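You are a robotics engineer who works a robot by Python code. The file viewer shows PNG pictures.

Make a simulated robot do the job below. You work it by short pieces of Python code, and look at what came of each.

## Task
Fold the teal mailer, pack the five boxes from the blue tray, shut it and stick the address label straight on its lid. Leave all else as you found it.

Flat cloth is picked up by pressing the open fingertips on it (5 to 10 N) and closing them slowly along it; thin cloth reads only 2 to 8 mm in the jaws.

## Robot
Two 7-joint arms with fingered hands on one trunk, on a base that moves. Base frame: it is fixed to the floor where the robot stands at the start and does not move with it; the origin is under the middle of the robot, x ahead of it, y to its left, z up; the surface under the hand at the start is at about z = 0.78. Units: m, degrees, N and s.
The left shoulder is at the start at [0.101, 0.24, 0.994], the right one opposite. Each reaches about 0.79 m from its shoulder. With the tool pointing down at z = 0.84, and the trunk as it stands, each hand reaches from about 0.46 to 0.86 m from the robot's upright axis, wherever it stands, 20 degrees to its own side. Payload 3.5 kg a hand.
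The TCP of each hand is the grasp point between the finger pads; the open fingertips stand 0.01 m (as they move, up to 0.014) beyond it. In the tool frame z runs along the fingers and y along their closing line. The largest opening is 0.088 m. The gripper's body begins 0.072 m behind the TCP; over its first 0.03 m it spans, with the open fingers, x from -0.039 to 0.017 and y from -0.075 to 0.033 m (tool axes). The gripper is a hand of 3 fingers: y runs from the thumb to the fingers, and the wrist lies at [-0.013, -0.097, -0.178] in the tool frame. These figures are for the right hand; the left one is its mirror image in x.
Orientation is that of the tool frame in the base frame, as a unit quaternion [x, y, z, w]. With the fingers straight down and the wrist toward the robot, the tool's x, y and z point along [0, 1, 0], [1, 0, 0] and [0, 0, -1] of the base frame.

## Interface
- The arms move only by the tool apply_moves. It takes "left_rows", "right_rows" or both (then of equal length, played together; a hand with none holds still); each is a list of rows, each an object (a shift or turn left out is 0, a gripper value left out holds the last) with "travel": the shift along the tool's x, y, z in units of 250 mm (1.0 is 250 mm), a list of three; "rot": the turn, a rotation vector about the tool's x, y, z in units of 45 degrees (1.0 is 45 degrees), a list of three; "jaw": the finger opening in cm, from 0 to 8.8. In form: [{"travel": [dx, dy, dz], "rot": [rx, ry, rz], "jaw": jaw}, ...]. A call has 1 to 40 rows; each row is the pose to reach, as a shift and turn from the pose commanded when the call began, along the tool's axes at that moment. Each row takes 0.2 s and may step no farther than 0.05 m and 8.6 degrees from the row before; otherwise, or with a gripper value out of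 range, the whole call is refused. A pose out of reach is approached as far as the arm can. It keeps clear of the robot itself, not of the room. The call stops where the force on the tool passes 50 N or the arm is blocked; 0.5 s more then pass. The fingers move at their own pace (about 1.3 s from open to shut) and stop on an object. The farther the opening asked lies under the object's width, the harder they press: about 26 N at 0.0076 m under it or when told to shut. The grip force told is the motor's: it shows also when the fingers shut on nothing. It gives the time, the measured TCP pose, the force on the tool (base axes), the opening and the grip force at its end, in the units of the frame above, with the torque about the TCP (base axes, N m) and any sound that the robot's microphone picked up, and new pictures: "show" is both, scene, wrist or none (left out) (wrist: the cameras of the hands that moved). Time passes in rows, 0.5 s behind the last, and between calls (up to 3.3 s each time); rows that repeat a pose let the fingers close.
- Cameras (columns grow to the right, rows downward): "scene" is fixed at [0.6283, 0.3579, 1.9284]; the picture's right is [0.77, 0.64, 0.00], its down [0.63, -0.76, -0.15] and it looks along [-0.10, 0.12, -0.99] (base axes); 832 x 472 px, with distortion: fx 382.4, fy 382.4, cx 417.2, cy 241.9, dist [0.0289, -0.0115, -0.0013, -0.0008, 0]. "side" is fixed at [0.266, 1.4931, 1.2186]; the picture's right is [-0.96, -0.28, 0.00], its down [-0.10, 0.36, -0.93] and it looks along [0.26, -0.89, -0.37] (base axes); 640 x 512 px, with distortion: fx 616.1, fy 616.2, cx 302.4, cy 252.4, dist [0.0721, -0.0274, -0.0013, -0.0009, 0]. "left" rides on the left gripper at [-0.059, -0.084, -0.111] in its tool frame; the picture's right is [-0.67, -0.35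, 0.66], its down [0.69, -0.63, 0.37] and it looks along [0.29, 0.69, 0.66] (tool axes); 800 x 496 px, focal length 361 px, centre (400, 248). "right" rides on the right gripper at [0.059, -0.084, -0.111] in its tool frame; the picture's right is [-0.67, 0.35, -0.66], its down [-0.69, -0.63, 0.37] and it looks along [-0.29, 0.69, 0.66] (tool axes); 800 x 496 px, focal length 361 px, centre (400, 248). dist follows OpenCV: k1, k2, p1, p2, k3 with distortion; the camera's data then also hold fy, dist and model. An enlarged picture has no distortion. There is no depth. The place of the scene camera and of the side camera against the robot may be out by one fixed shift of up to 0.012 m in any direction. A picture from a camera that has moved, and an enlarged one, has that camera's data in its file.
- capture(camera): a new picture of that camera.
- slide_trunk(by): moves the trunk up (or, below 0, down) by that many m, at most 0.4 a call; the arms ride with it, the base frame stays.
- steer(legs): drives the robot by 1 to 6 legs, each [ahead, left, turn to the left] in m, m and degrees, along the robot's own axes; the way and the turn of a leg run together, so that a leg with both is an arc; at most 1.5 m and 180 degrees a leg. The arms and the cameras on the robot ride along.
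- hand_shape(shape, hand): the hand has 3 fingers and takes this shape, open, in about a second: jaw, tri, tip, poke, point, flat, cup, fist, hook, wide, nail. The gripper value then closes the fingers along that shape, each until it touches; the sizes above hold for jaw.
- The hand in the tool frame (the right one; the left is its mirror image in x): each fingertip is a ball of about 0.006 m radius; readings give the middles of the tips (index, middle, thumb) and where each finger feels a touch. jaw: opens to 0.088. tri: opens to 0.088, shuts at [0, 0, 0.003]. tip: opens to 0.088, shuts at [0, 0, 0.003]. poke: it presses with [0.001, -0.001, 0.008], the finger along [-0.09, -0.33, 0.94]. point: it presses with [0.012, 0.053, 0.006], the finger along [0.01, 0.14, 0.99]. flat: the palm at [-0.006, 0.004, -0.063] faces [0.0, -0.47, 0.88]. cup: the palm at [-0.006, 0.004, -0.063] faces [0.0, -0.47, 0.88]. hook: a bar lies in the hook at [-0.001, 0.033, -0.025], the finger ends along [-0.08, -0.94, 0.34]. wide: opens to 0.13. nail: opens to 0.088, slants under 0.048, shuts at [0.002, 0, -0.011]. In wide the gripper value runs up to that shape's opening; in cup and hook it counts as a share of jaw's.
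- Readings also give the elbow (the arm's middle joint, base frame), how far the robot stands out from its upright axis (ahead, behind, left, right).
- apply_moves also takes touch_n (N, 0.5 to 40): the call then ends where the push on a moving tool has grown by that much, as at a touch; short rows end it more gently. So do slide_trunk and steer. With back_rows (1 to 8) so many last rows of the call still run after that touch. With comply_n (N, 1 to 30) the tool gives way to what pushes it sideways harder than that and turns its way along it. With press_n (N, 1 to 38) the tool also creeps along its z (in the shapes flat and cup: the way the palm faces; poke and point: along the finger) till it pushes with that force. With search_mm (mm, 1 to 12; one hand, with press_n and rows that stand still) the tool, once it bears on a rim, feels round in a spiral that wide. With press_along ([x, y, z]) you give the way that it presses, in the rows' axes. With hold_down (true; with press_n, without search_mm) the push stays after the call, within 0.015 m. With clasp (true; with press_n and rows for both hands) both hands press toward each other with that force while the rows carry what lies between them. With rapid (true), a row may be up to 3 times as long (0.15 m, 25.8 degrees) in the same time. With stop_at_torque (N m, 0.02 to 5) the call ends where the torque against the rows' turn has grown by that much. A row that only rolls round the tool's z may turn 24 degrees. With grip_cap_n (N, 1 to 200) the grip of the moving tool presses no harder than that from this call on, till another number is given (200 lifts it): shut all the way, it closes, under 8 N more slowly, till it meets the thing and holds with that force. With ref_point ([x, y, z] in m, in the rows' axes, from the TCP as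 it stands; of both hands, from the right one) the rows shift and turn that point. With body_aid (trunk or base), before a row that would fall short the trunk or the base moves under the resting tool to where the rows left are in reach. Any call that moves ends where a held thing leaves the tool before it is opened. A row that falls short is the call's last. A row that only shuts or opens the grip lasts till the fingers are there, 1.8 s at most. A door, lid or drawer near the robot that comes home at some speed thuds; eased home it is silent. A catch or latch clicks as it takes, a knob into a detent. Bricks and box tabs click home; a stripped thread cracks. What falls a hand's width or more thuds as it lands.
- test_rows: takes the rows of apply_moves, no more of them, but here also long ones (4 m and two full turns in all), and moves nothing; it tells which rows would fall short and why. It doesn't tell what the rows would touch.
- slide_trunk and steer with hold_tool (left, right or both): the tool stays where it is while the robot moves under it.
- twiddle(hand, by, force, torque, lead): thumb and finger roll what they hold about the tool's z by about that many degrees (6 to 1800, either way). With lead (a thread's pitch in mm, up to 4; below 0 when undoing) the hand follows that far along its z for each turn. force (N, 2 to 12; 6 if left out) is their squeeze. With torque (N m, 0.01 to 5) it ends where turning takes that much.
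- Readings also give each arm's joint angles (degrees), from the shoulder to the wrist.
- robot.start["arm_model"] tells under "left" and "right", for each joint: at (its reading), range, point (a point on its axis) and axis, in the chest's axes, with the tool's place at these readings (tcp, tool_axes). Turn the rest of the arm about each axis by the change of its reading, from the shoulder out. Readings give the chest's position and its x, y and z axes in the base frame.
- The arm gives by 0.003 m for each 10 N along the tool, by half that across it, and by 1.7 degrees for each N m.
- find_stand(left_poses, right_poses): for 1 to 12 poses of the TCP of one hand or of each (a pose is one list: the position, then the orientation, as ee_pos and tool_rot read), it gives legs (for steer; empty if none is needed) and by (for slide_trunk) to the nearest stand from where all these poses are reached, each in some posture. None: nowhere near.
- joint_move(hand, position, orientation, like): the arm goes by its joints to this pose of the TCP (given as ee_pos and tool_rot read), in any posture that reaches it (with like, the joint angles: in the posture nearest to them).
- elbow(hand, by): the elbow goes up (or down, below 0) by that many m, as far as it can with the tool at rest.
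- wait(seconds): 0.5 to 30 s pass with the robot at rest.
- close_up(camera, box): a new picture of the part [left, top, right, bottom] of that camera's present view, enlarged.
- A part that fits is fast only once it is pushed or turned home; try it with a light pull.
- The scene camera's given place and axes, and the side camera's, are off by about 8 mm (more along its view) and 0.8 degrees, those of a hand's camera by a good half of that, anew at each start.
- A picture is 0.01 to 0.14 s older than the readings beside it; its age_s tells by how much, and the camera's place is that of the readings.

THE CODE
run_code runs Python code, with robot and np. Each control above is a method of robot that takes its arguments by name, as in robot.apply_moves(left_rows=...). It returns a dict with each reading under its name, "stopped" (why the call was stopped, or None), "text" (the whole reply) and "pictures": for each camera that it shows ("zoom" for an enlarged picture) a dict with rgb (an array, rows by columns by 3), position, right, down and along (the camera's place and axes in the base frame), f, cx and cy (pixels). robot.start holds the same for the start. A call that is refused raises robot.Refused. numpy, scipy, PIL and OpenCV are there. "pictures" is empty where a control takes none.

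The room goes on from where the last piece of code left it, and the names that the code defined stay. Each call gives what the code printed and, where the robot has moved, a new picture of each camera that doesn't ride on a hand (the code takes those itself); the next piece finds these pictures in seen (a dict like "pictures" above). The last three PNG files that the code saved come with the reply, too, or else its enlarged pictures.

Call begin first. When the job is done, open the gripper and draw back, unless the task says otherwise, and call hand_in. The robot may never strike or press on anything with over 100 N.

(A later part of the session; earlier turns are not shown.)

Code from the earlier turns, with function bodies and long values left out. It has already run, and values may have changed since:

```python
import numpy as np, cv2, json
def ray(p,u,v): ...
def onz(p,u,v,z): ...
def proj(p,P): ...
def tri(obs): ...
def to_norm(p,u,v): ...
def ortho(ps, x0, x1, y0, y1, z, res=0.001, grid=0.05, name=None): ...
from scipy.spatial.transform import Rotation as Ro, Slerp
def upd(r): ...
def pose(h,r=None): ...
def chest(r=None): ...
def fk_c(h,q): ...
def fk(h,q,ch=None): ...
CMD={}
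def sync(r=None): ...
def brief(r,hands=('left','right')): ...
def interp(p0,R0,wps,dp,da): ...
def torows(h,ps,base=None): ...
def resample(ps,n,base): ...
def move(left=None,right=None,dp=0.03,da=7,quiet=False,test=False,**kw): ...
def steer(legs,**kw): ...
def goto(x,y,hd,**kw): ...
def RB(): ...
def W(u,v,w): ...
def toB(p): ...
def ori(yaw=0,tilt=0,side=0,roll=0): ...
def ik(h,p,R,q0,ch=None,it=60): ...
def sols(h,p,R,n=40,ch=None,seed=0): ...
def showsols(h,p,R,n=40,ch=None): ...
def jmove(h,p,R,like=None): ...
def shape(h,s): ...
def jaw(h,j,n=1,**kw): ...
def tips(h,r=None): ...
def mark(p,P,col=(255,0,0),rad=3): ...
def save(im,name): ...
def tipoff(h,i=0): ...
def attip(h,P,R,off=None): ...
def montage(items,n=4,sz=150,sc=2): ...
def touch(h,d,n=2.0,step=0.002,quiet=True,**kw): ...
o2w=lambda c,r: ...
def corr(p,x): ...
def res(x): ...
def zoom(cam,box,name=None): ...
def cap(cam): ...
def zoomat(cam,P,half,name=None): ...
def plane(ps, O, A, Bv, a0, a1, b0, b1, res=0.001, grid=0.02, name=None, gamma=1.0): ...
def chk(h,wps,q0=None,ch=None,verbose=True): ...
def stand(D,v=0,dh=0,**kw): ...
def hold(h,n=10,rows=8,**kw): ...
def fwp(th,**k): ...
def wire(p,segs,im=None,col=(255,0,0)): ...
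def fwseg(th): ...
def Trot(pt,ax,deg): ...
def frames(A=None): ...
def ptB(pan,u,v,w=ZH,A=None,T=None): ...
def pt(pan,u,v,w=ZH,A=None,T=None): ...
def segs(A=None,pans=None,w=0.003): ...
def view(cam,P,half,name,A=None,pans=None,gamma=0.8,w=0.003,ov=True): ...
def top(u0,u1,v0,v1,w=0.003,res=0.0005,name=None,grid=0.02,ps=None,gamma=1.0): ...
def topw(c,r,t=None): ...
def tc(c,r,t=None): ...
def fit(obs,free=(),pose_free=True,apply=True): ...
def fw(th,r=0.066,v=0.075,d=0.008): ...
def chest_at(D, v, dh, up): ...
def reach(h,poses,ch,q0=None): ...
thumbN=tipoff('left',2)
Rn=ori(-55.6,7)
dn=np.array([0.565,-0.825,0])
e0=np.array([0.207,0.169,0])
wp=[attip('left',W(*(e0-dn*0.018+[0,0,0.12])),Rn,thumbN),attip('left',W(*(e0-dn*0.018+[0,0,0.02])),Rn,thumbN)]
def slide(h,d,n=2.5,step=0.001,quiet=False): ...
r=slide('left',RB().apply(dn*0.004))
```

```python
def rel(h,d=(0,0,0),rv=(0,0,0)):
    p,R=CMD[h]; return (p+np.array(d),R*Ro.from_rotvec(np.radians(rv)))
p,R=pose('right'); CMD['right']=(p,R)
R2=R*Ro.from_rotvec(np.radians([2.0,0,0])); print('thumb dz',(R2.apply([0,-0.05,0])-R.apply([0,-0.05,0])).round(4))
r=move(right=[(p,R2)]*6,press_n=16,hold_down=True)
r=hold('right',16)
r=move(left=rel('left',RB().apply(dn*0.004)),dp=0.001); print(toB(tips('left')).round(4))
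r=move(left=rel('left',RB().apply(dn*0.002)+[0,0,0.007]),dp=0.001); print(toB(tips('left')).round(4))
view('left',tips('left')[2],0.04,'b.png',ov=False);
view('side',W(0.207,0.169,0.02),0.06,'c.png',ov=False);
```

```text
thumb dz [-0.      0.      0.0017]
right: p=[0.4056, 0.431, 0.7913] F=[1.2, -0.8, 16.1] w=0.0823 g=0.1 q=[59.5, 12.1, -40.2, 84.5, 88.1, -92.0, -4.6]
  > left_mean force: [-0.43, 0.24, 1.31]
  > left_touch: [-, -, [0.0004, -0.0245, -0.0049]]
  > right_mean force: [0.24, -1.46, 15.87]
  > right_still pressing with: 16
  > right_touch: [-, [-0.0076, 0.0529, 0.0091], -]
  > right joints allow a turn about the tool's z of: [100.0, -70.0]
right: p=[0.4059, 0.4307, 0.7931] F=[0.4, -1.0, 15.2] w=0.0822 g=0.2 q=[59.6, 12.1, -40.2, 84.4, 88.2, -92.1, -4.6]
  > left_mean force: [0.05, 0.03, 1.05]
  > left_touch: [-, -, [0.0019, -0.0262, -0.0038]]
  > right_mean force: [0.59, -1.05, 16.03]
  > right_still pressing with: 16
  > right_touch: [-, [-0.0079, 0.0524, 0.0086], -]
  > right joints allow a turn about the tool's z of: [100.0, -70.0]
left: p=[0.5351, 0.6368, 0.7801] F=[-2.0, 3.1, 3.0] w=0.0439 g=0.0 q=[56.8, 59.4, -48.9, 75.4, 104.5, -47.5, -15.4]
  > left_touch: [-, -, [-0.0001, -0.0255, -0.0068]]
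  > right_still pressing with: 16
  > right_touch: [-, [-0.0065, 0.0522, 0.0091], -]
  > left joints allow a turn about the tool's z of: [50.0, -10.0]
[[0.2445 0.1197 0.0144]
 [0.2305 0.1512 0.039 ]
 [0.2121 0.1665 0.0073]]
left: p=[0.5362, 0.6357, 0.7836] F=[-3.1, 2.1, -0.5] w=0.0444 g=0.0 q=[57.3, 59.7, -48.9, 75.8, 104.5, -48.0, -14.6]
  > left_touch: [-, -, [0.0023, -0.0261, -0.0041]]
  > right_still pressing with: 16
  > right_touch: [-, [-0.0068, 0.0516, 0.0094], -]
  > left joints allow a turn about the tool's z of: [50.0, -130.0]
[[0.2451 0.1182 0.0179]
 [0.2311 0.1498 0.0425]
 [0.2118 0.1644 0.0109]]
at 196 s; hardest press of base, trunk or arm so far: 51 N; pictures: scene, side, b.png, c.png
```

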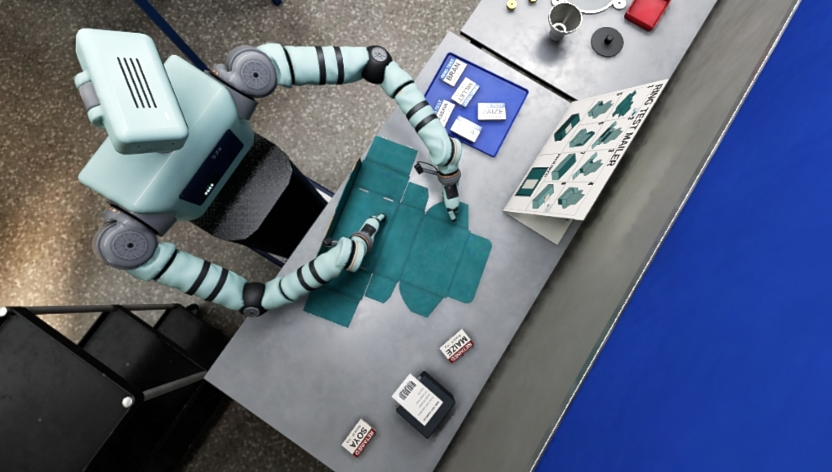

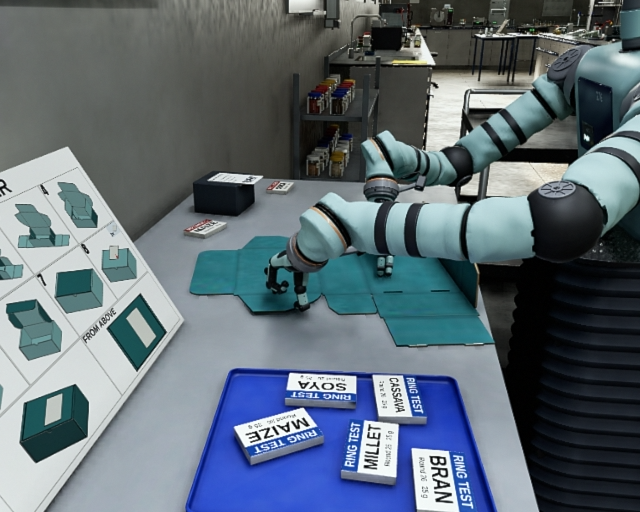

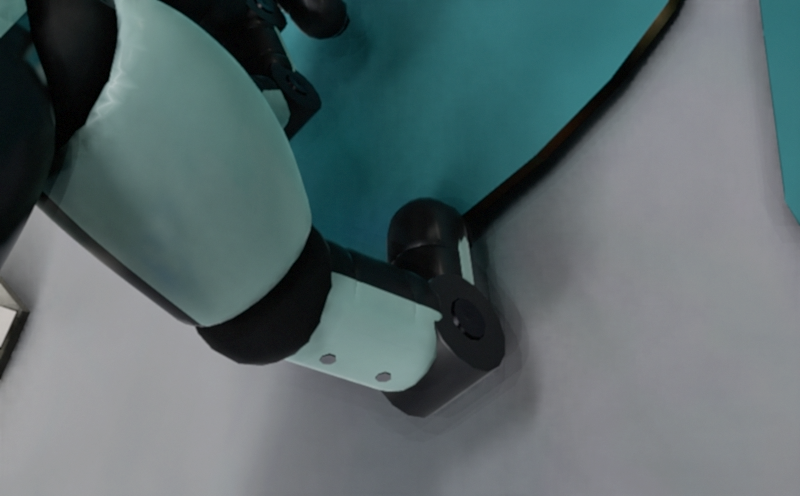

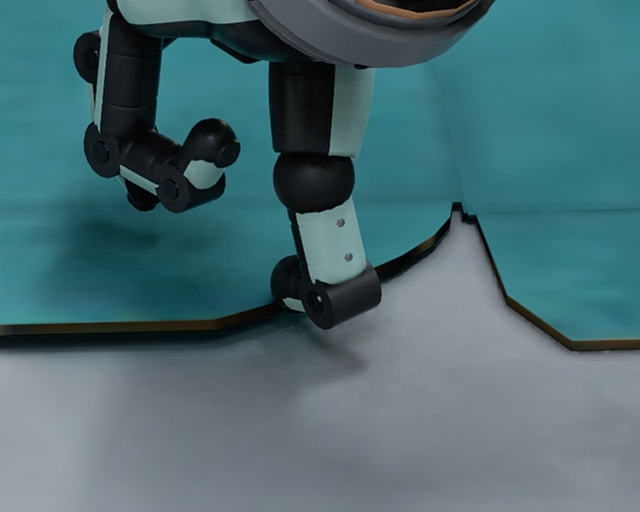

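```python
p,R=pose('right'); CMD['right']=(p,R)
R2=R*Ro.from_rotvec(np.radians([-4.2,0,0]))
r=move(right=[(p,R2)]*7,press_n=18,hold_down=True,da=1.5)
print(toB(tips('right')).round(4))
p,R=CMD['left']; T0=p+R.apply(thumbN)
wp=[]
for f in np.linspace(0,1,9)[1:]:
    wp.append(attip('left',T0+RB().apply(dn*0.004*f)+[0,0,0.022*f],R*Ro.from_rotvec(np.radians([-1,0,0])*0)*Ro.from_rotvec(np.radians([20*f,0,0])),thumbN))
print('tool z',wp[-1][1].apply([0,0,1]).round(2))
r=move(left=wp,dp=0.002,da=2); print(toB(tips('left')).round(4))
view('left',tips('left')[2],0.04,'b.png',ov=False);
view('side',W(0.207,0.169,0.03),0.08,'c.png',ov=False);
```

```text
right: p=[0.4061, 0.4294, 0.7905] F=[1.7, -1.7, 18.0] w=0.0806 g=0.1 q=[58.2, 12.4, -39.3, 84.9, 88.4, -90.5, -6.7]
  > left_mean force: [-2.38, 1.59, -0.18]
  > left_touch: [-, -, [0.0029, -0.0263, -0.0044]]
  > right_mean force: [0.84, -0.04, 17.69]
  > right_still pressing with: 18
  > right_touch: [-, [-0.0083, 0.0522, 0.009], [0.003, -0.0553, 0.006]]
  > right joints allow a turn about the tool's z of: [100.0, -80.0]
[[ 0.0365  0.0476  0.01  ]
 [ 0.0502  0.0454  0.0096]
 [ 0.0207 -0.0499  0.0071]]
tool z [-0.19  0.13 -0.97]
left: p=[0.5364, 0.6342, 0.7981] F=[0.5, 0.4, -0.7] w=0.0447 g=0.0 q=[71.9, 54.5, -59.0, 66.1, 107.2, -72.0, 0.6]
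  > right_still pressing with: 18
  > right_touch: [-, [-0.0078, 0.0527, 0.0091], [0.003, -0.0558, 0.0061]]
  > left joints allow a turn about the tool's z of: [30.0, -130.0]
[[0.2466 0.114  0.0224]
 [0.2387 0.1371 0.0572]
 [0.2142 0.159  0.0353]]
at 202 s; hardest press of base, trunk or arm so far: 51 N; pictures: scene, side, b.png, c.png
```

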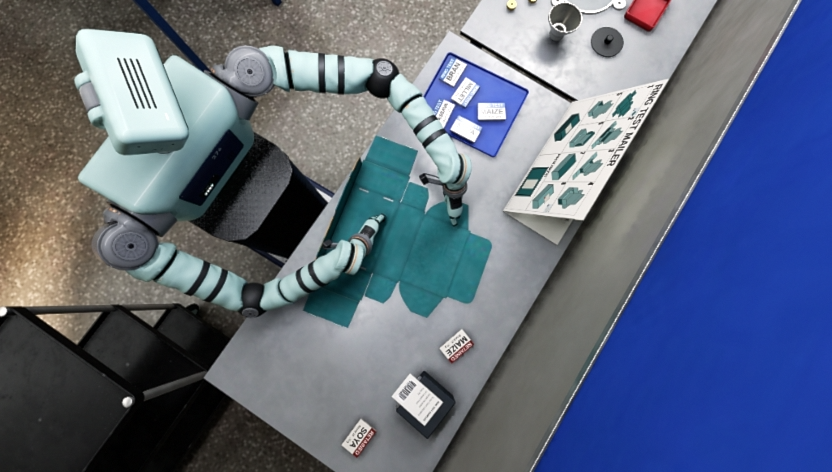

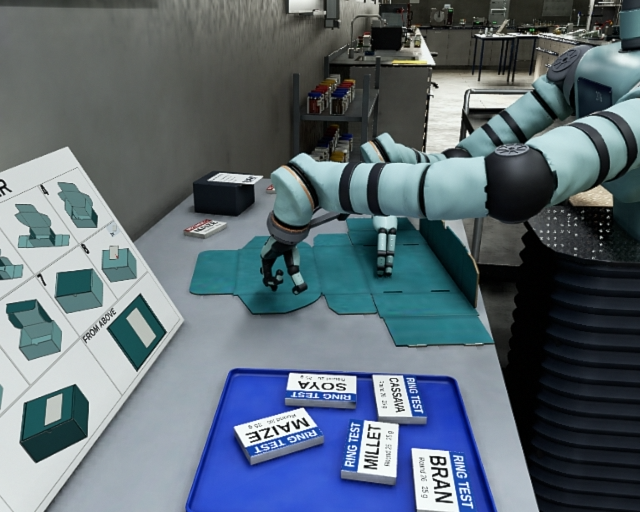

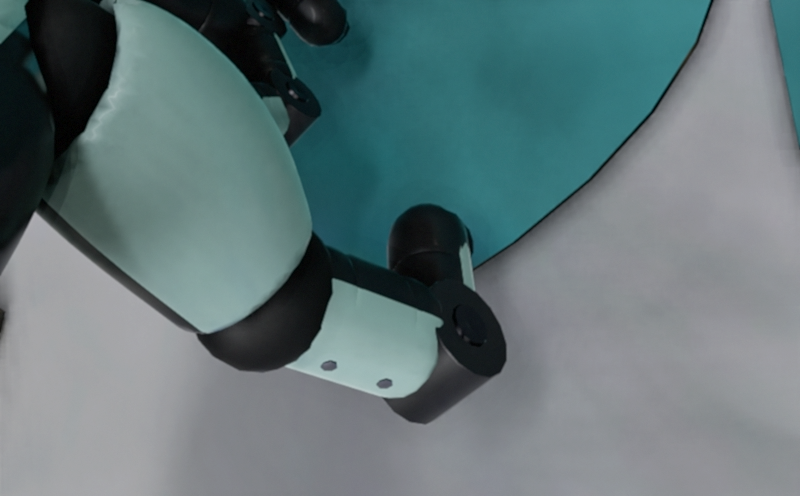

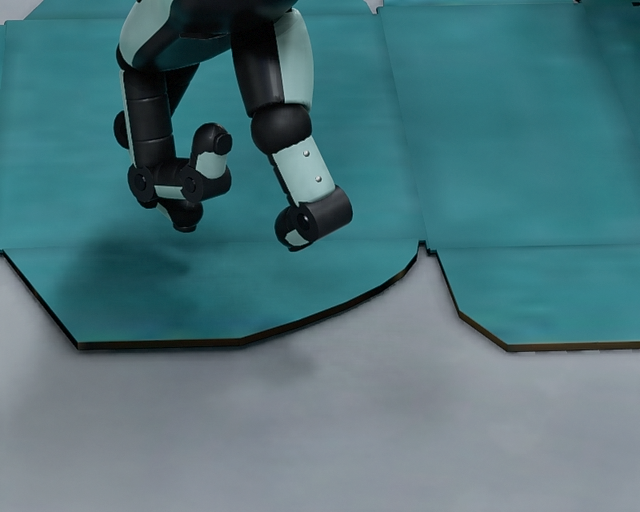

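```python
def release(h,up=0.12,**kw):
    # leave a press: go up, then take the measured pose as commanded
    p,R=pose(h); CMD[h]=(p,R)
    r=move(**{h:(p+[0,0,0.025],R)},quiet=True,dp=0.008); CMD[h]=pose(h)
    if up>0.025: r=move(**{h:(p+[0,0,up],R)},quiet=True)
    return r
release('right',0.14)
move(left=(W(0.15,0.29,0.12),ori(-60,10)),right=(W(0.0,-0.25,0.17),ori(30,0)))
top(-0.2,0.42,-0.32,0.32,res=0.0006,name='c.png');
for v in (0.0,0.06):
    wp=[(W(-0.077,v,0.15),ori(-3,0)),(W(-0.077,v,0.055),ori(-3,0))]; chk('right',wp); move(right=wp,test=True)
```

```text
!! off right [ 0.0001 -0.0003 -0.0082] 0.4
left: p=[0.4045, 0.7442, 0.9009] F=[0.1, -0.7, 0.9] w=0.0447 g=0.0 q=[34.1, 93.3, -29.3, 93.9, 142.8, -52.8, -37.4]
right: p=[0.4706, 0.1858, 0.9498] F=[0.3, -0.1, 0.5] w=0.0879 g=0.1 q=[55.5, 55.2, -21.0, 118.6, 101.9, -101.5, 45.7]
  > left joints allow a turn about the tool's z of: [70.0, -20.0]
  > right joints allow a turn about the tool's z of: [90.0, -90.0]
   right [97, 23, -70, 125, 102, -133, 153] elbow [-0.12 -0.29  0.31] err 0
   right [82, 20, -78, 122, 81, -130, 147] elbow [-0.14 -0.29  0.22] err 0
right margin 13 err 0
every row is in reach
right fingertips at the last pose, as now bent (base frame): [[0.35, 0.41, 0.833], [0.355, 0.397, 0.831], [0.258, 0.373, 0.834]]
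   right [102, 12, -71, 114, 102, -132, 155] elbow [-0.11 -0.23  0.32] err 0
   right [88, 9, -80, 111, 83, -128, 150] elbow [-0.12 -0.23  0.23] err 0
right margin 15 err 0
every row is in reach
right fingertips at the last pose, as now bent (base frame): [[0.327, 0.466, 0.833], [0.332, 0.453, 0.831], [0.235, 0.428, 0.834]]
at 210 s; hardest press of base, trunk or arm so far: 51 N; pictures: scene, side, c.png
```

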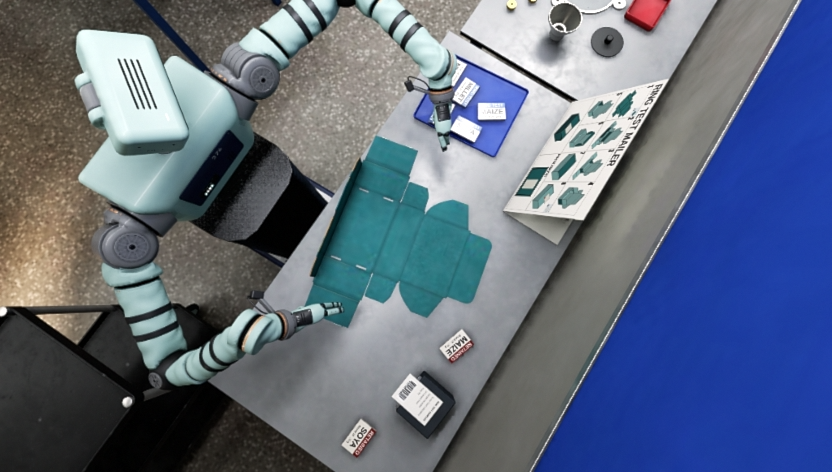

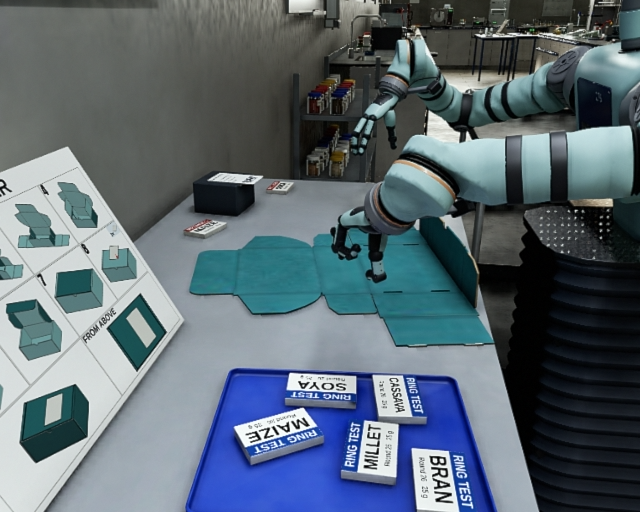

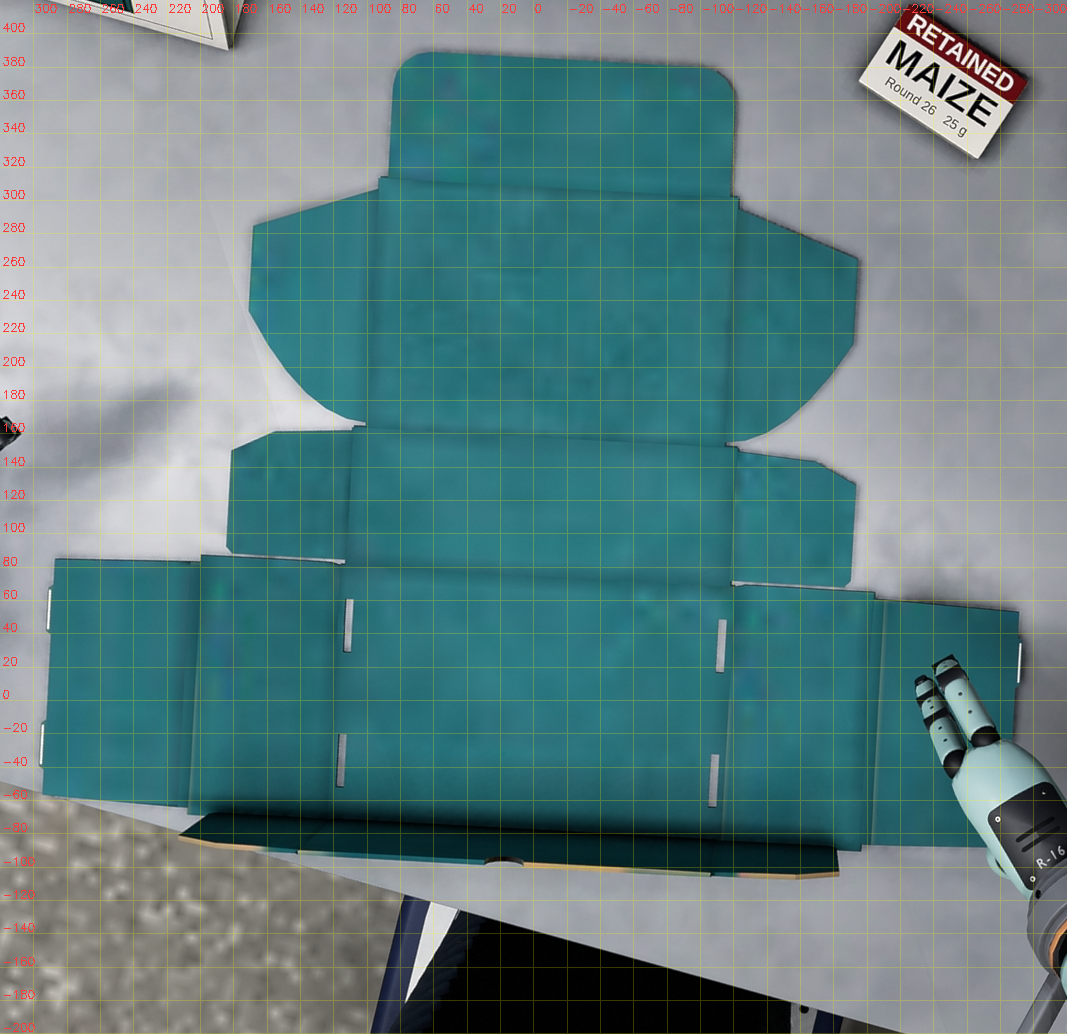

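```python
fit([(tc(55,558),'IL',(71,290)),(tc(43,794),'IL',(-71,290)),(tc(1019,612),'IR',(71,-290)),(tc(254,226),'DL',(277,181)),(tc(858,259),'DR',(277,-181)),(tc(297,852),'F',(-159.5,116,1.5)),(tc(711,874),'F',(-159.5,-116,1.5))],free=['F'])
r=move(right=[(W(-0.05,-0.12,0.125),ori(10,0),5.0),(W(-0.077,0.045,0.115),ori(0,0),5.0),(W(-0.077,0.045,0.06),ori(0,0),5.0)],dp=0.02)
r=jaw('right',0,2,grip_cap_n=12); brief(r,('right',))
view('side',W(-0.07,0.05,0.06),0.1,'a.png',pans=['F','base']);
```

```text
shift [-2.3  0.6 -3.2] hd 19.21 {'F': np.float64(91.9)} res [-0.2 -0.2 -0.2 -0.8  0.   0.7  0.1  0.7  0.2 -0.2  0.4 -0.4 -0.3  0.2]
right: p=[0.2851, 0.4366, 0.8407] F=[0.3, -0.1, 0.0] w=0.05 g=0.1 q=[89.8, 11.5, -80.3, 114.5, 84.7, -127.4, 151.4]
  > right joints allow a turn about the tool's z of: [10.0, -200.0]
right: p=[0.2853, 0.4366, 0.8409] F=[-0.1, 0.2, -0.3] w=0.0 g=12.0 q=[89.8, 11.5, -80.3, 114.6, 84.7, -127.4, 151.5]
  > left_mean force: [0.11, -0.03, 0.12]
  > right_mean force: [0.01, -0.1, 0.04]
  > right_touch: [[0.0048, -0.0013, 0.0045], [-0.0089, -0.0012, 0.002], [0.0001, -0.0038, 0.0025]]
  > right joints allow a turn about the tool's z of: [10.0, -200.0]
at 217 s; hardest press of base, trunk or arm so far: 51 N; pictures: scene, side, a.png
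```

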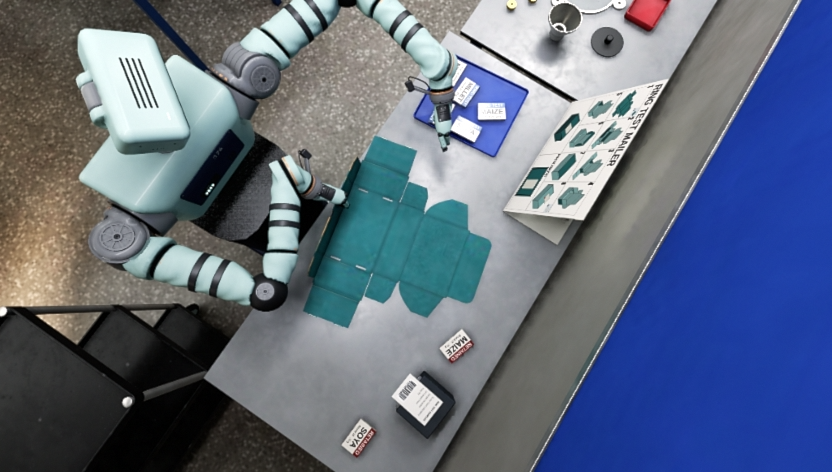

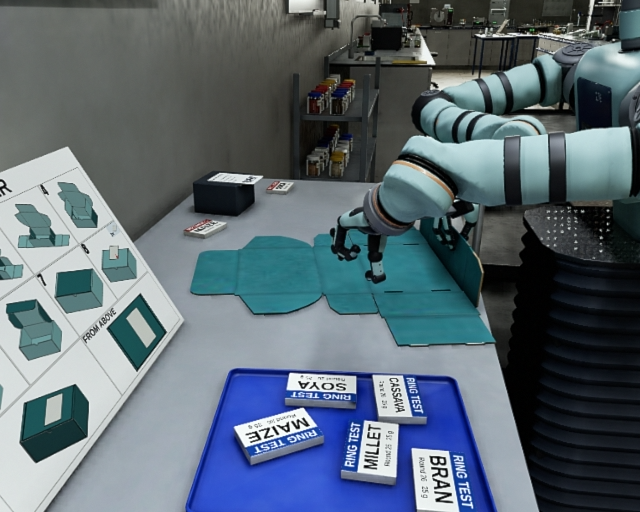

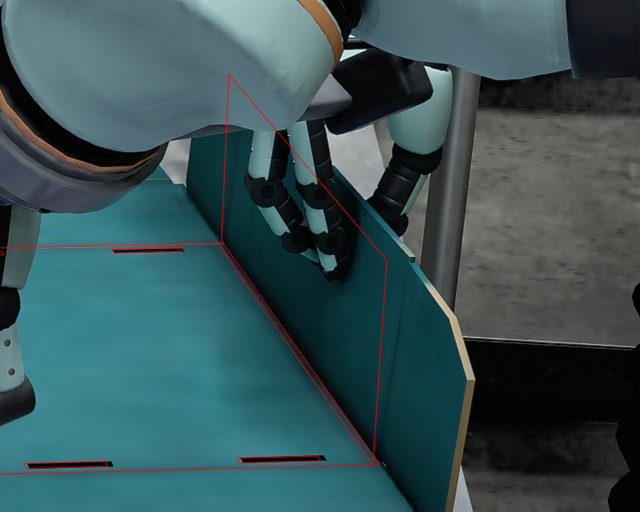

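```python
r=move(right=(W(-0.066,0.045,0.13),ori(0,4)),dp=0.008)
r=upd(robot.wait(seconds=1)); print(r['right_mean force'],r['right_ft_torque'])
view('side',W(0.15,0.15,0.04),0.17,'a.png',pans=['DL','L']);
z=cap('left'); save(z['rgb'],'b.png')
```

```text
right: p=[0.2969, 0.4394, 0.9087] F=[1.0, 0.0, -0.3] w=0.0 g=11.8 q=[99.6, 14.0, -75.3, 117.2, 95.2, -131.8, 155.6]
  > right_touch: [[0.0038, -0.0007, 0.0026], [-0.0087, -0.0009, 0.0021], [-0.0003, -0.0037, 0.0027]]
  > right joints allow a turn about the tool's z of: [10.0, -180.0]
[-0.23, 0.13, -0.52] [-0.03, 0.07, 0.0]
at 220 s; hardest press of base, trunk or arm so far: 51 N; pictures: scene, side, a.png, b.png
```

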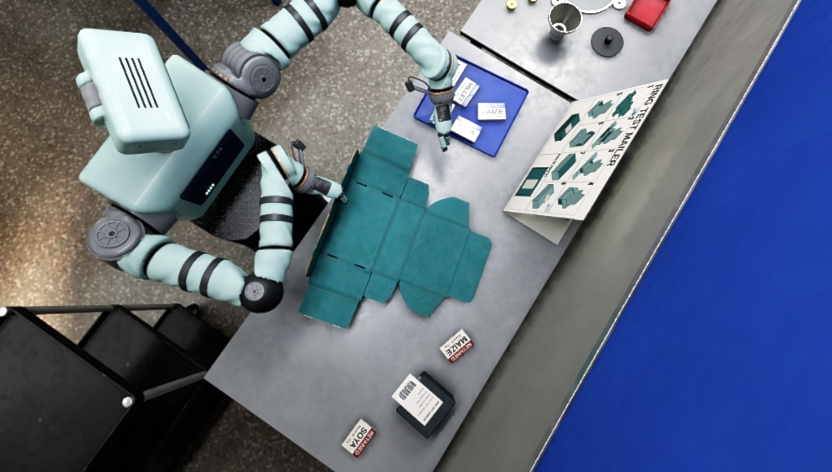

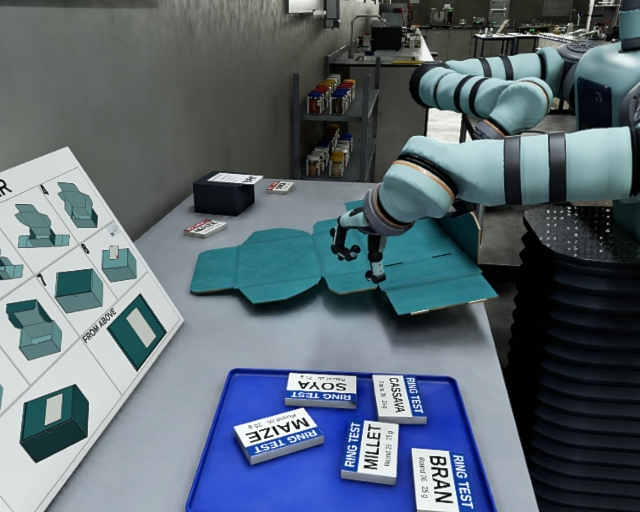

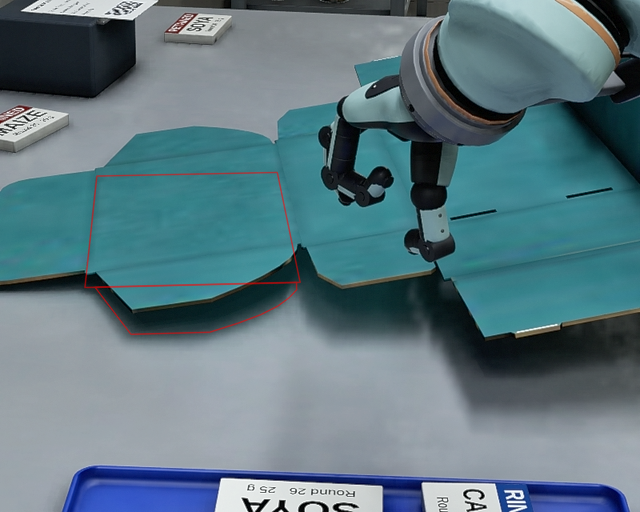

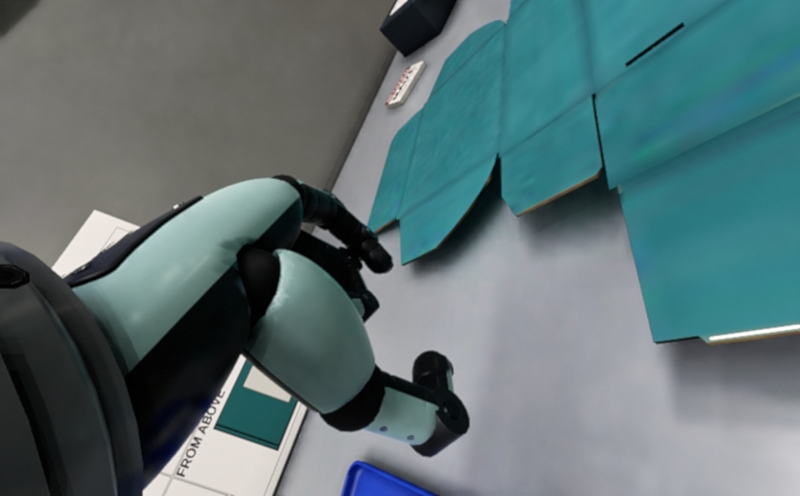

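```python
r=move(right=(W(-0.061,0.045,0.152),ori(0,4)),dp=0.008)
za=view('side',W(0.2,0.17,0.03),0.09,'a.png',ov=False)
zb=view('scene',W(0.2,0.17,0.03),0.11,'b.png',ov=False)
```

```text
right: p=[0.3016, 0.4411, 0.9324] F=[-0.8, 0.8, -0.8] w=0.0 g=12.4 q=[101.5, 14.9, -72.4, 116.9, 98.5, -132.9, 155.0]
  > right_touch: [[0.004, -0.0018, 0.0033], [-0.0089, -0.0012, 0.0008], [0.0001, -0.0044, 0.0033]]
  > right joints allow a turn about the tool's z of: [10.0, -170.0]
at 221 s; hardest press of base, trunk or arm so far: 51 N; pictures: scene, side, a.png, b.png
```

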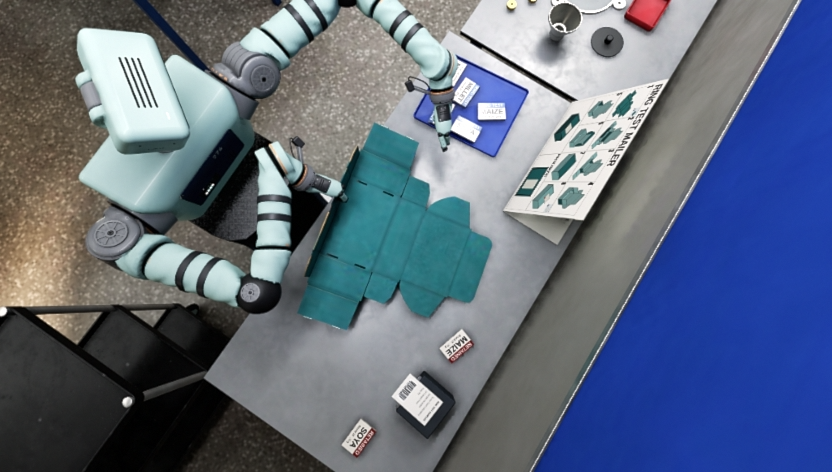

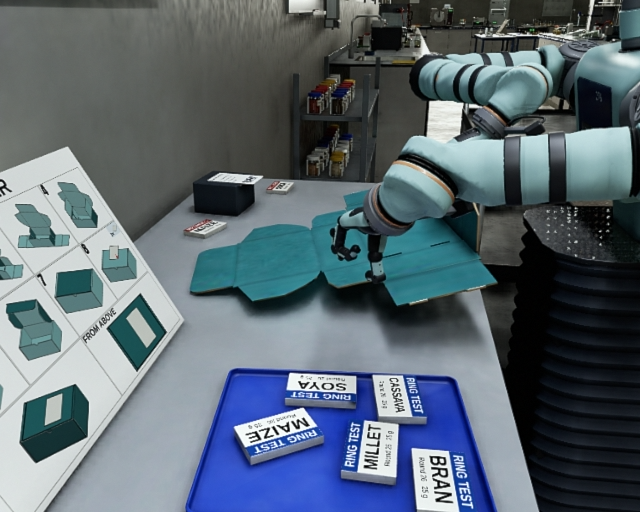

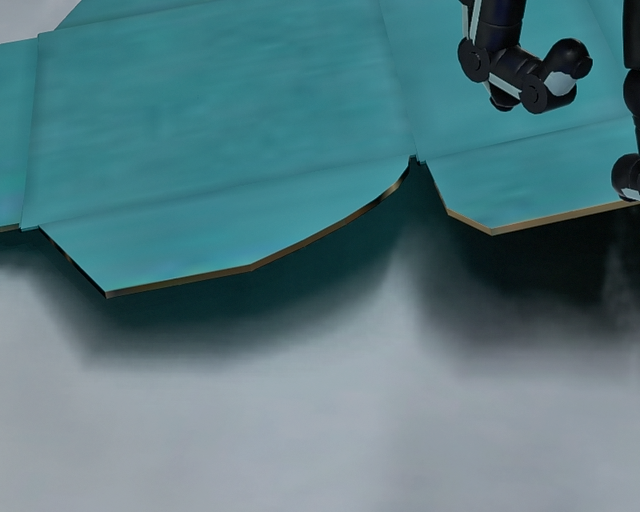

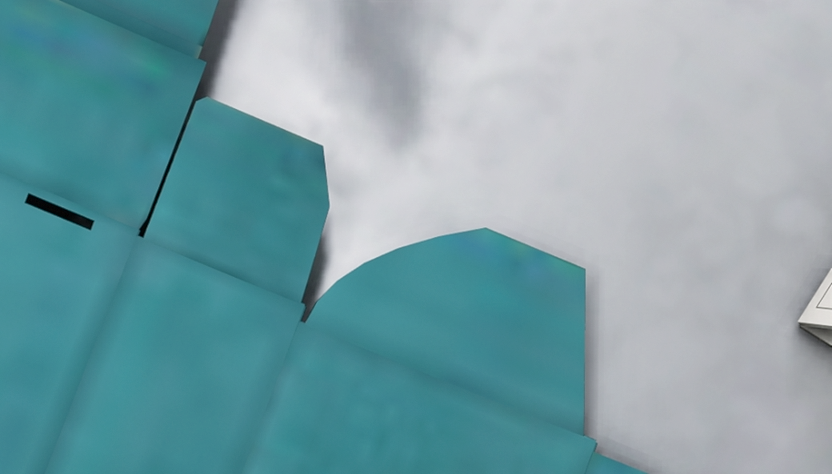

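```python
for a,b in (((106,292),(585,268)),((251,264),(486,228)),((491,229),(323,146))):
    print(toB(tri([(za,*a),(zb,*b)])).round(4))
def rotv(deg): return Ro.from_rotvec(RB().apply([0,-1,0])*np.radians(deg))   # same sense as raising the back wall
def lidpose(th,ul=0.235,v=0.155,k=0.7,yaw=-75,tilt=35):
    e=min(th,37.)/37.
    P=pt('DL',ul,v,-0.006,A={'B':th,'L':16*e,'DL':17*e})
    return attip('left',P,rotv(th*k)*ori(yaw,tilt),thumbN)
wp=[attip('left',W(0.225,0.215,0.07),ori(-75,20),thumbN),attip('left',W(0.228,0.2,0.016),ori(-75,20),thumbN),attip('left',W(0.235,0.158,0.016),ori(-75,25),thumbN)]+[lidpose(t) for t in (10,20,37,55,75,95)]
chk('left',wp); t=move(left=wp,test=True)
```

```text
[0.2766 0.1847 0.0265]
[0.2265 0.1837 0.0354]
[0.1434 0.1894 0.0492]
   left [59, 57, -35, 55, 144, -77, -53] elbow [-0.08  0.38  0.22] err 0
   left [58, 50, -36, 47, 142, -75, -60] elbow [-0.07  0.35  0.2 ] err 0
   left [59, 46, -34, 46, 142, -72, -62] elbow [-0.07  0.33  0.19] err 0
   left [52, 46, -26, 52, 148, -70, -74] elbow [-0.09  0.35  0.17] err 0
   left [47, 50, -23, 66, 145, -63, -75] elbow [-0.11  0.38  0.17] err 0
   left [37, 57, -16, 88, 140, -51, -79] elbow [-0.15  0.42  0.17] err 0
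   left [26, 58, -8, 103, 136, -44, -88] elbow [-0.19  0.44  0.15] err 0
   left [13, 54, 1, 117, 132, -40, -100] elbow [-0.24  0.45  0.13] err 0
   left [1, 42, 8, 126, 132, -45, -116] elbow [-0.31  0.43  0.09] err 0
left margin 16 err 0
every row is in reach
left fingertips at the last pose, as now bent (base frame): [[0.349, 0.528, 0.955], [0.328, 0.566, 0.954], [0.358, 0.579, 0.93]]
at 221 s; hardest press of base, trunk or arm so far: 51 N; pictures: scene, side
```

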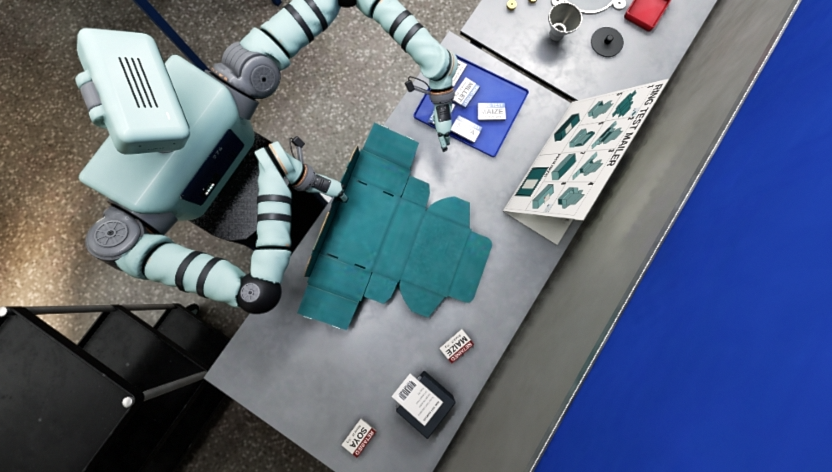

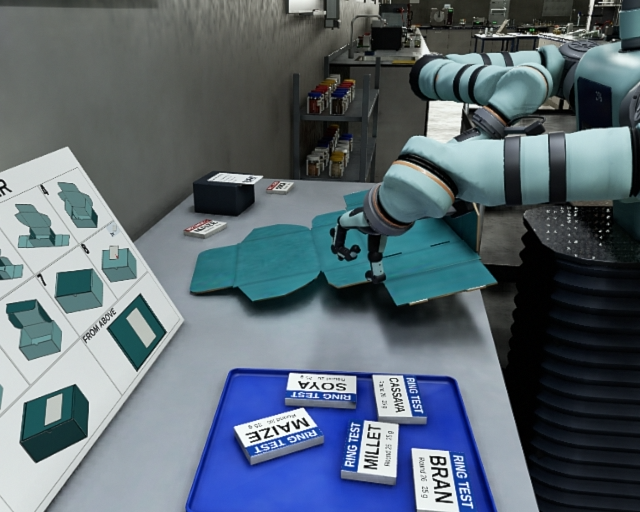

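```python
wp=[attip('left',W(0.228,0.215,0.08),ori(-75,32),thumbN),attip('left',W(0.230,0.203,0.019),ori(-75,32),thumbN),attip('left',W(0.238,0.161,0.019),ori(-75,32),thumbN)]
r=move(left=wp,dp=0.012)
view('left',tips('left')[2],0.06,'a.png',ov=False)
r=move(right=(W(-0.077,0.045,0.061),ori(0,0)),dp=0.008)
r=jaw('right',5,3,grip_cap_n=200)
r=move(right=[(W(-0.077,0.045,0.115),ori(0,0)),(W(-0.03,-0.02,0.125),ori(35,0),8.8),(W(0.02,0.0,0.11),ori(78,2))],dp=0.02)
view('left',tips('left')[2],0.06,'b.png',ov=False)
view('side',W(0.1,0.12,0.03),0.17,'c.png');
```

```text
left: p=[0.5633, 0.6246, 0.8062] F=[-0.4, -0.7, -0.3] w=0.0444 g=0.0 q=[55.0, 41.0, -17.8, 44.7, 137.9, -80.1, -62.4]
  > right_touch: [[0.0044, -0.0021, 0.0033], [-0.0094, -0.0021, 0.0008], [0.0001, -0.0047, 0.0028]]
  > left joints allow a turn about the tool's z of: [10.0, -40.0]
right: p=[0.286, 0.4363, 0.8409] F=[-0.8, 0.5, 0.8] w=0.0 g=12.6 q=[90.3, 11.4, -80.3, 114.5, 85.3, -127.6, 152.1]
  > left_touch: [-, -, [-0.0016, -0.0264, -0.016]]
  > right_touch: [[0.0049, -0.0011, 0.0027], [-0.0097, -0.0023, 0.0024], [-0.0014, -0.0049, 0.0017]]
  > right joints allow a turn about the tool's z of: [10.0, -200.0]
right: p=[0.3938, 0.4261, 0.8891] F=[-0.4, -0.3, -0.3] w=0.0831 g=0.1 q=[73.9, 25.0, -48.9, 96.6, 99.7, -84.6, 10.8]
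  > left_touch: [-, -, [-0.0006, -0.0264, -0.0161]]
  > right joints allow a turn about the tool's z of: [110.0, -90.0]
at 235 s; hardest press of base, trunk or arm so far: 51 N; pictures: scene, side, a.png, b.png, c.png
```

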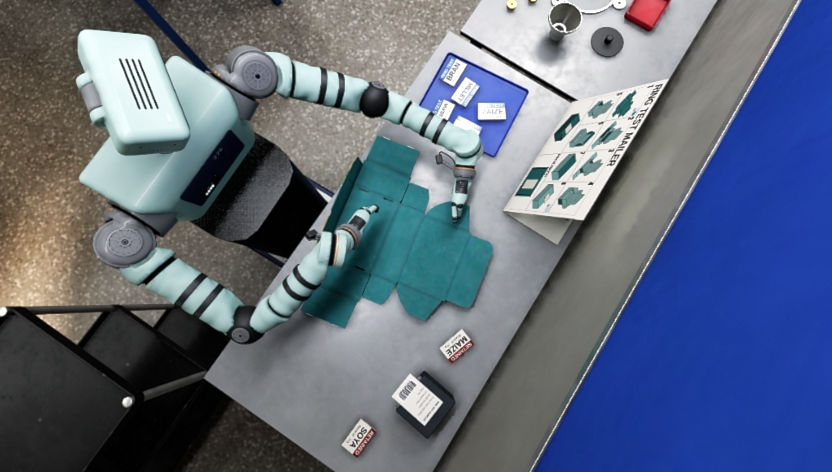

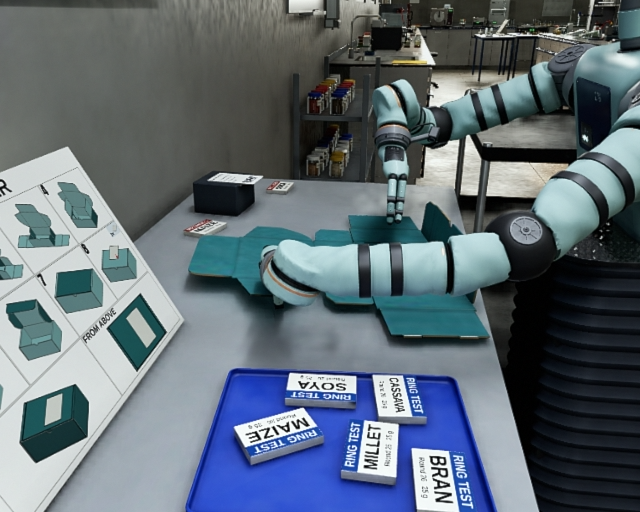

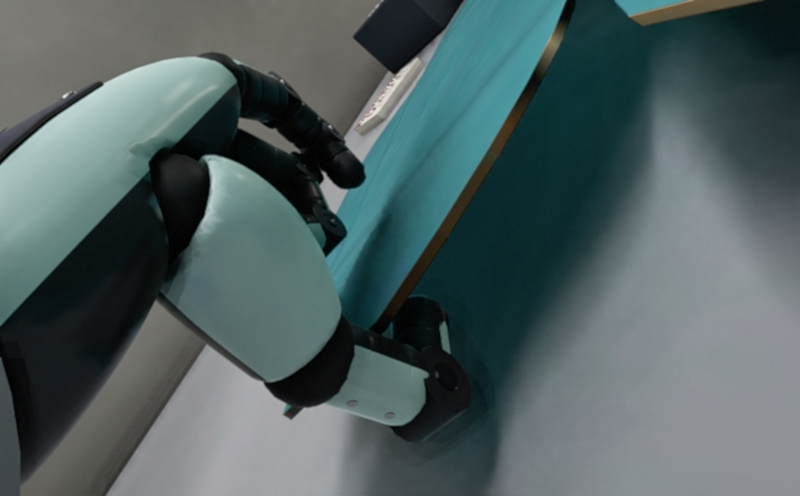

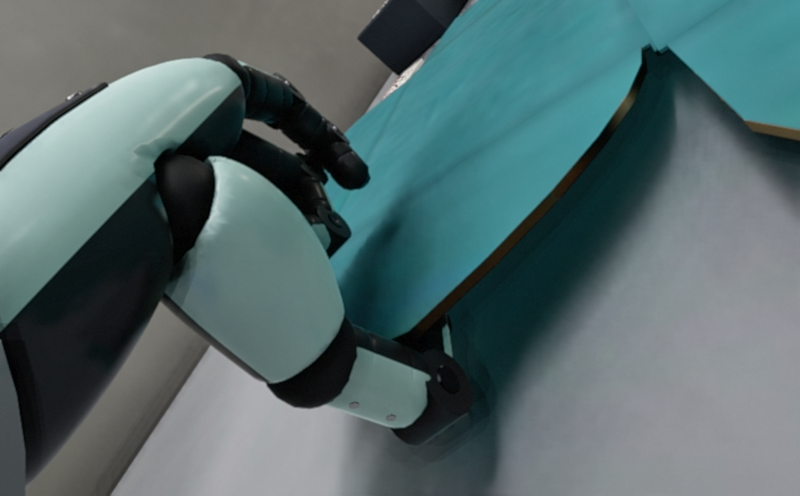

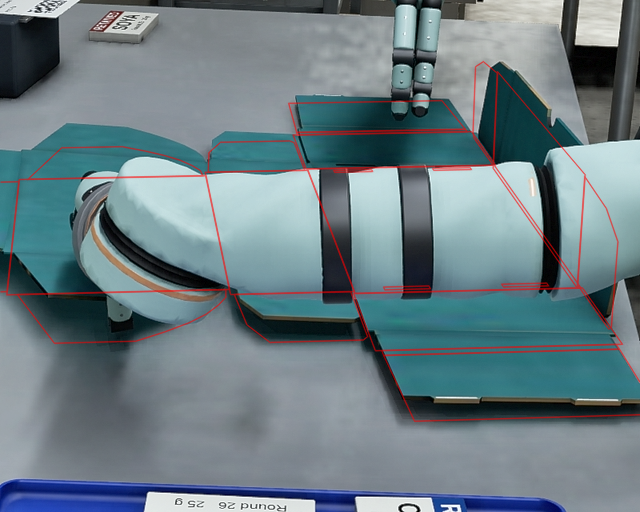

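```python
move(right=(W(0.02,0.0,0.035),ori(78,2)),quiet=True,dp=0.015)
r=touch('right',[0,0,-0.03],4.0,0.002); r=hold('right',16)
top(-0.2,0.42,-0.32,0.32,res=0.0006,name='c.png');
view('left',tips('left')[2],0.06,'b.png',ov=False);
```

```text
right: p=[0.393, 0.4267, 0.7898] F=[-0.8, -0.2, 16.0] w=0.0872 g=0.0 q=[63.2, 20.9, -51.6, 90.4, 89.0, -77.1, -0.8]
  > left_mean force: [0.34, 0.31, -1.2]
  > left_touch: [-, -, [-0.0009, -0.0264, -0.0162]]
  > right_mean force: [-0.11, -0.3, 13.78]
  > right_still pressing with: 16
  > right_touch: [-, [-0.0083, 0.0519, 0.0093], [0.0009, -0.0526, 0.0042]]
  > right joints allow a turn about the tool's z of: [110.0, -100.0]
at 242 s; hardest press of base, trunk or arm so far: 51 N; pictures: scene, side, c.png, b.png
```

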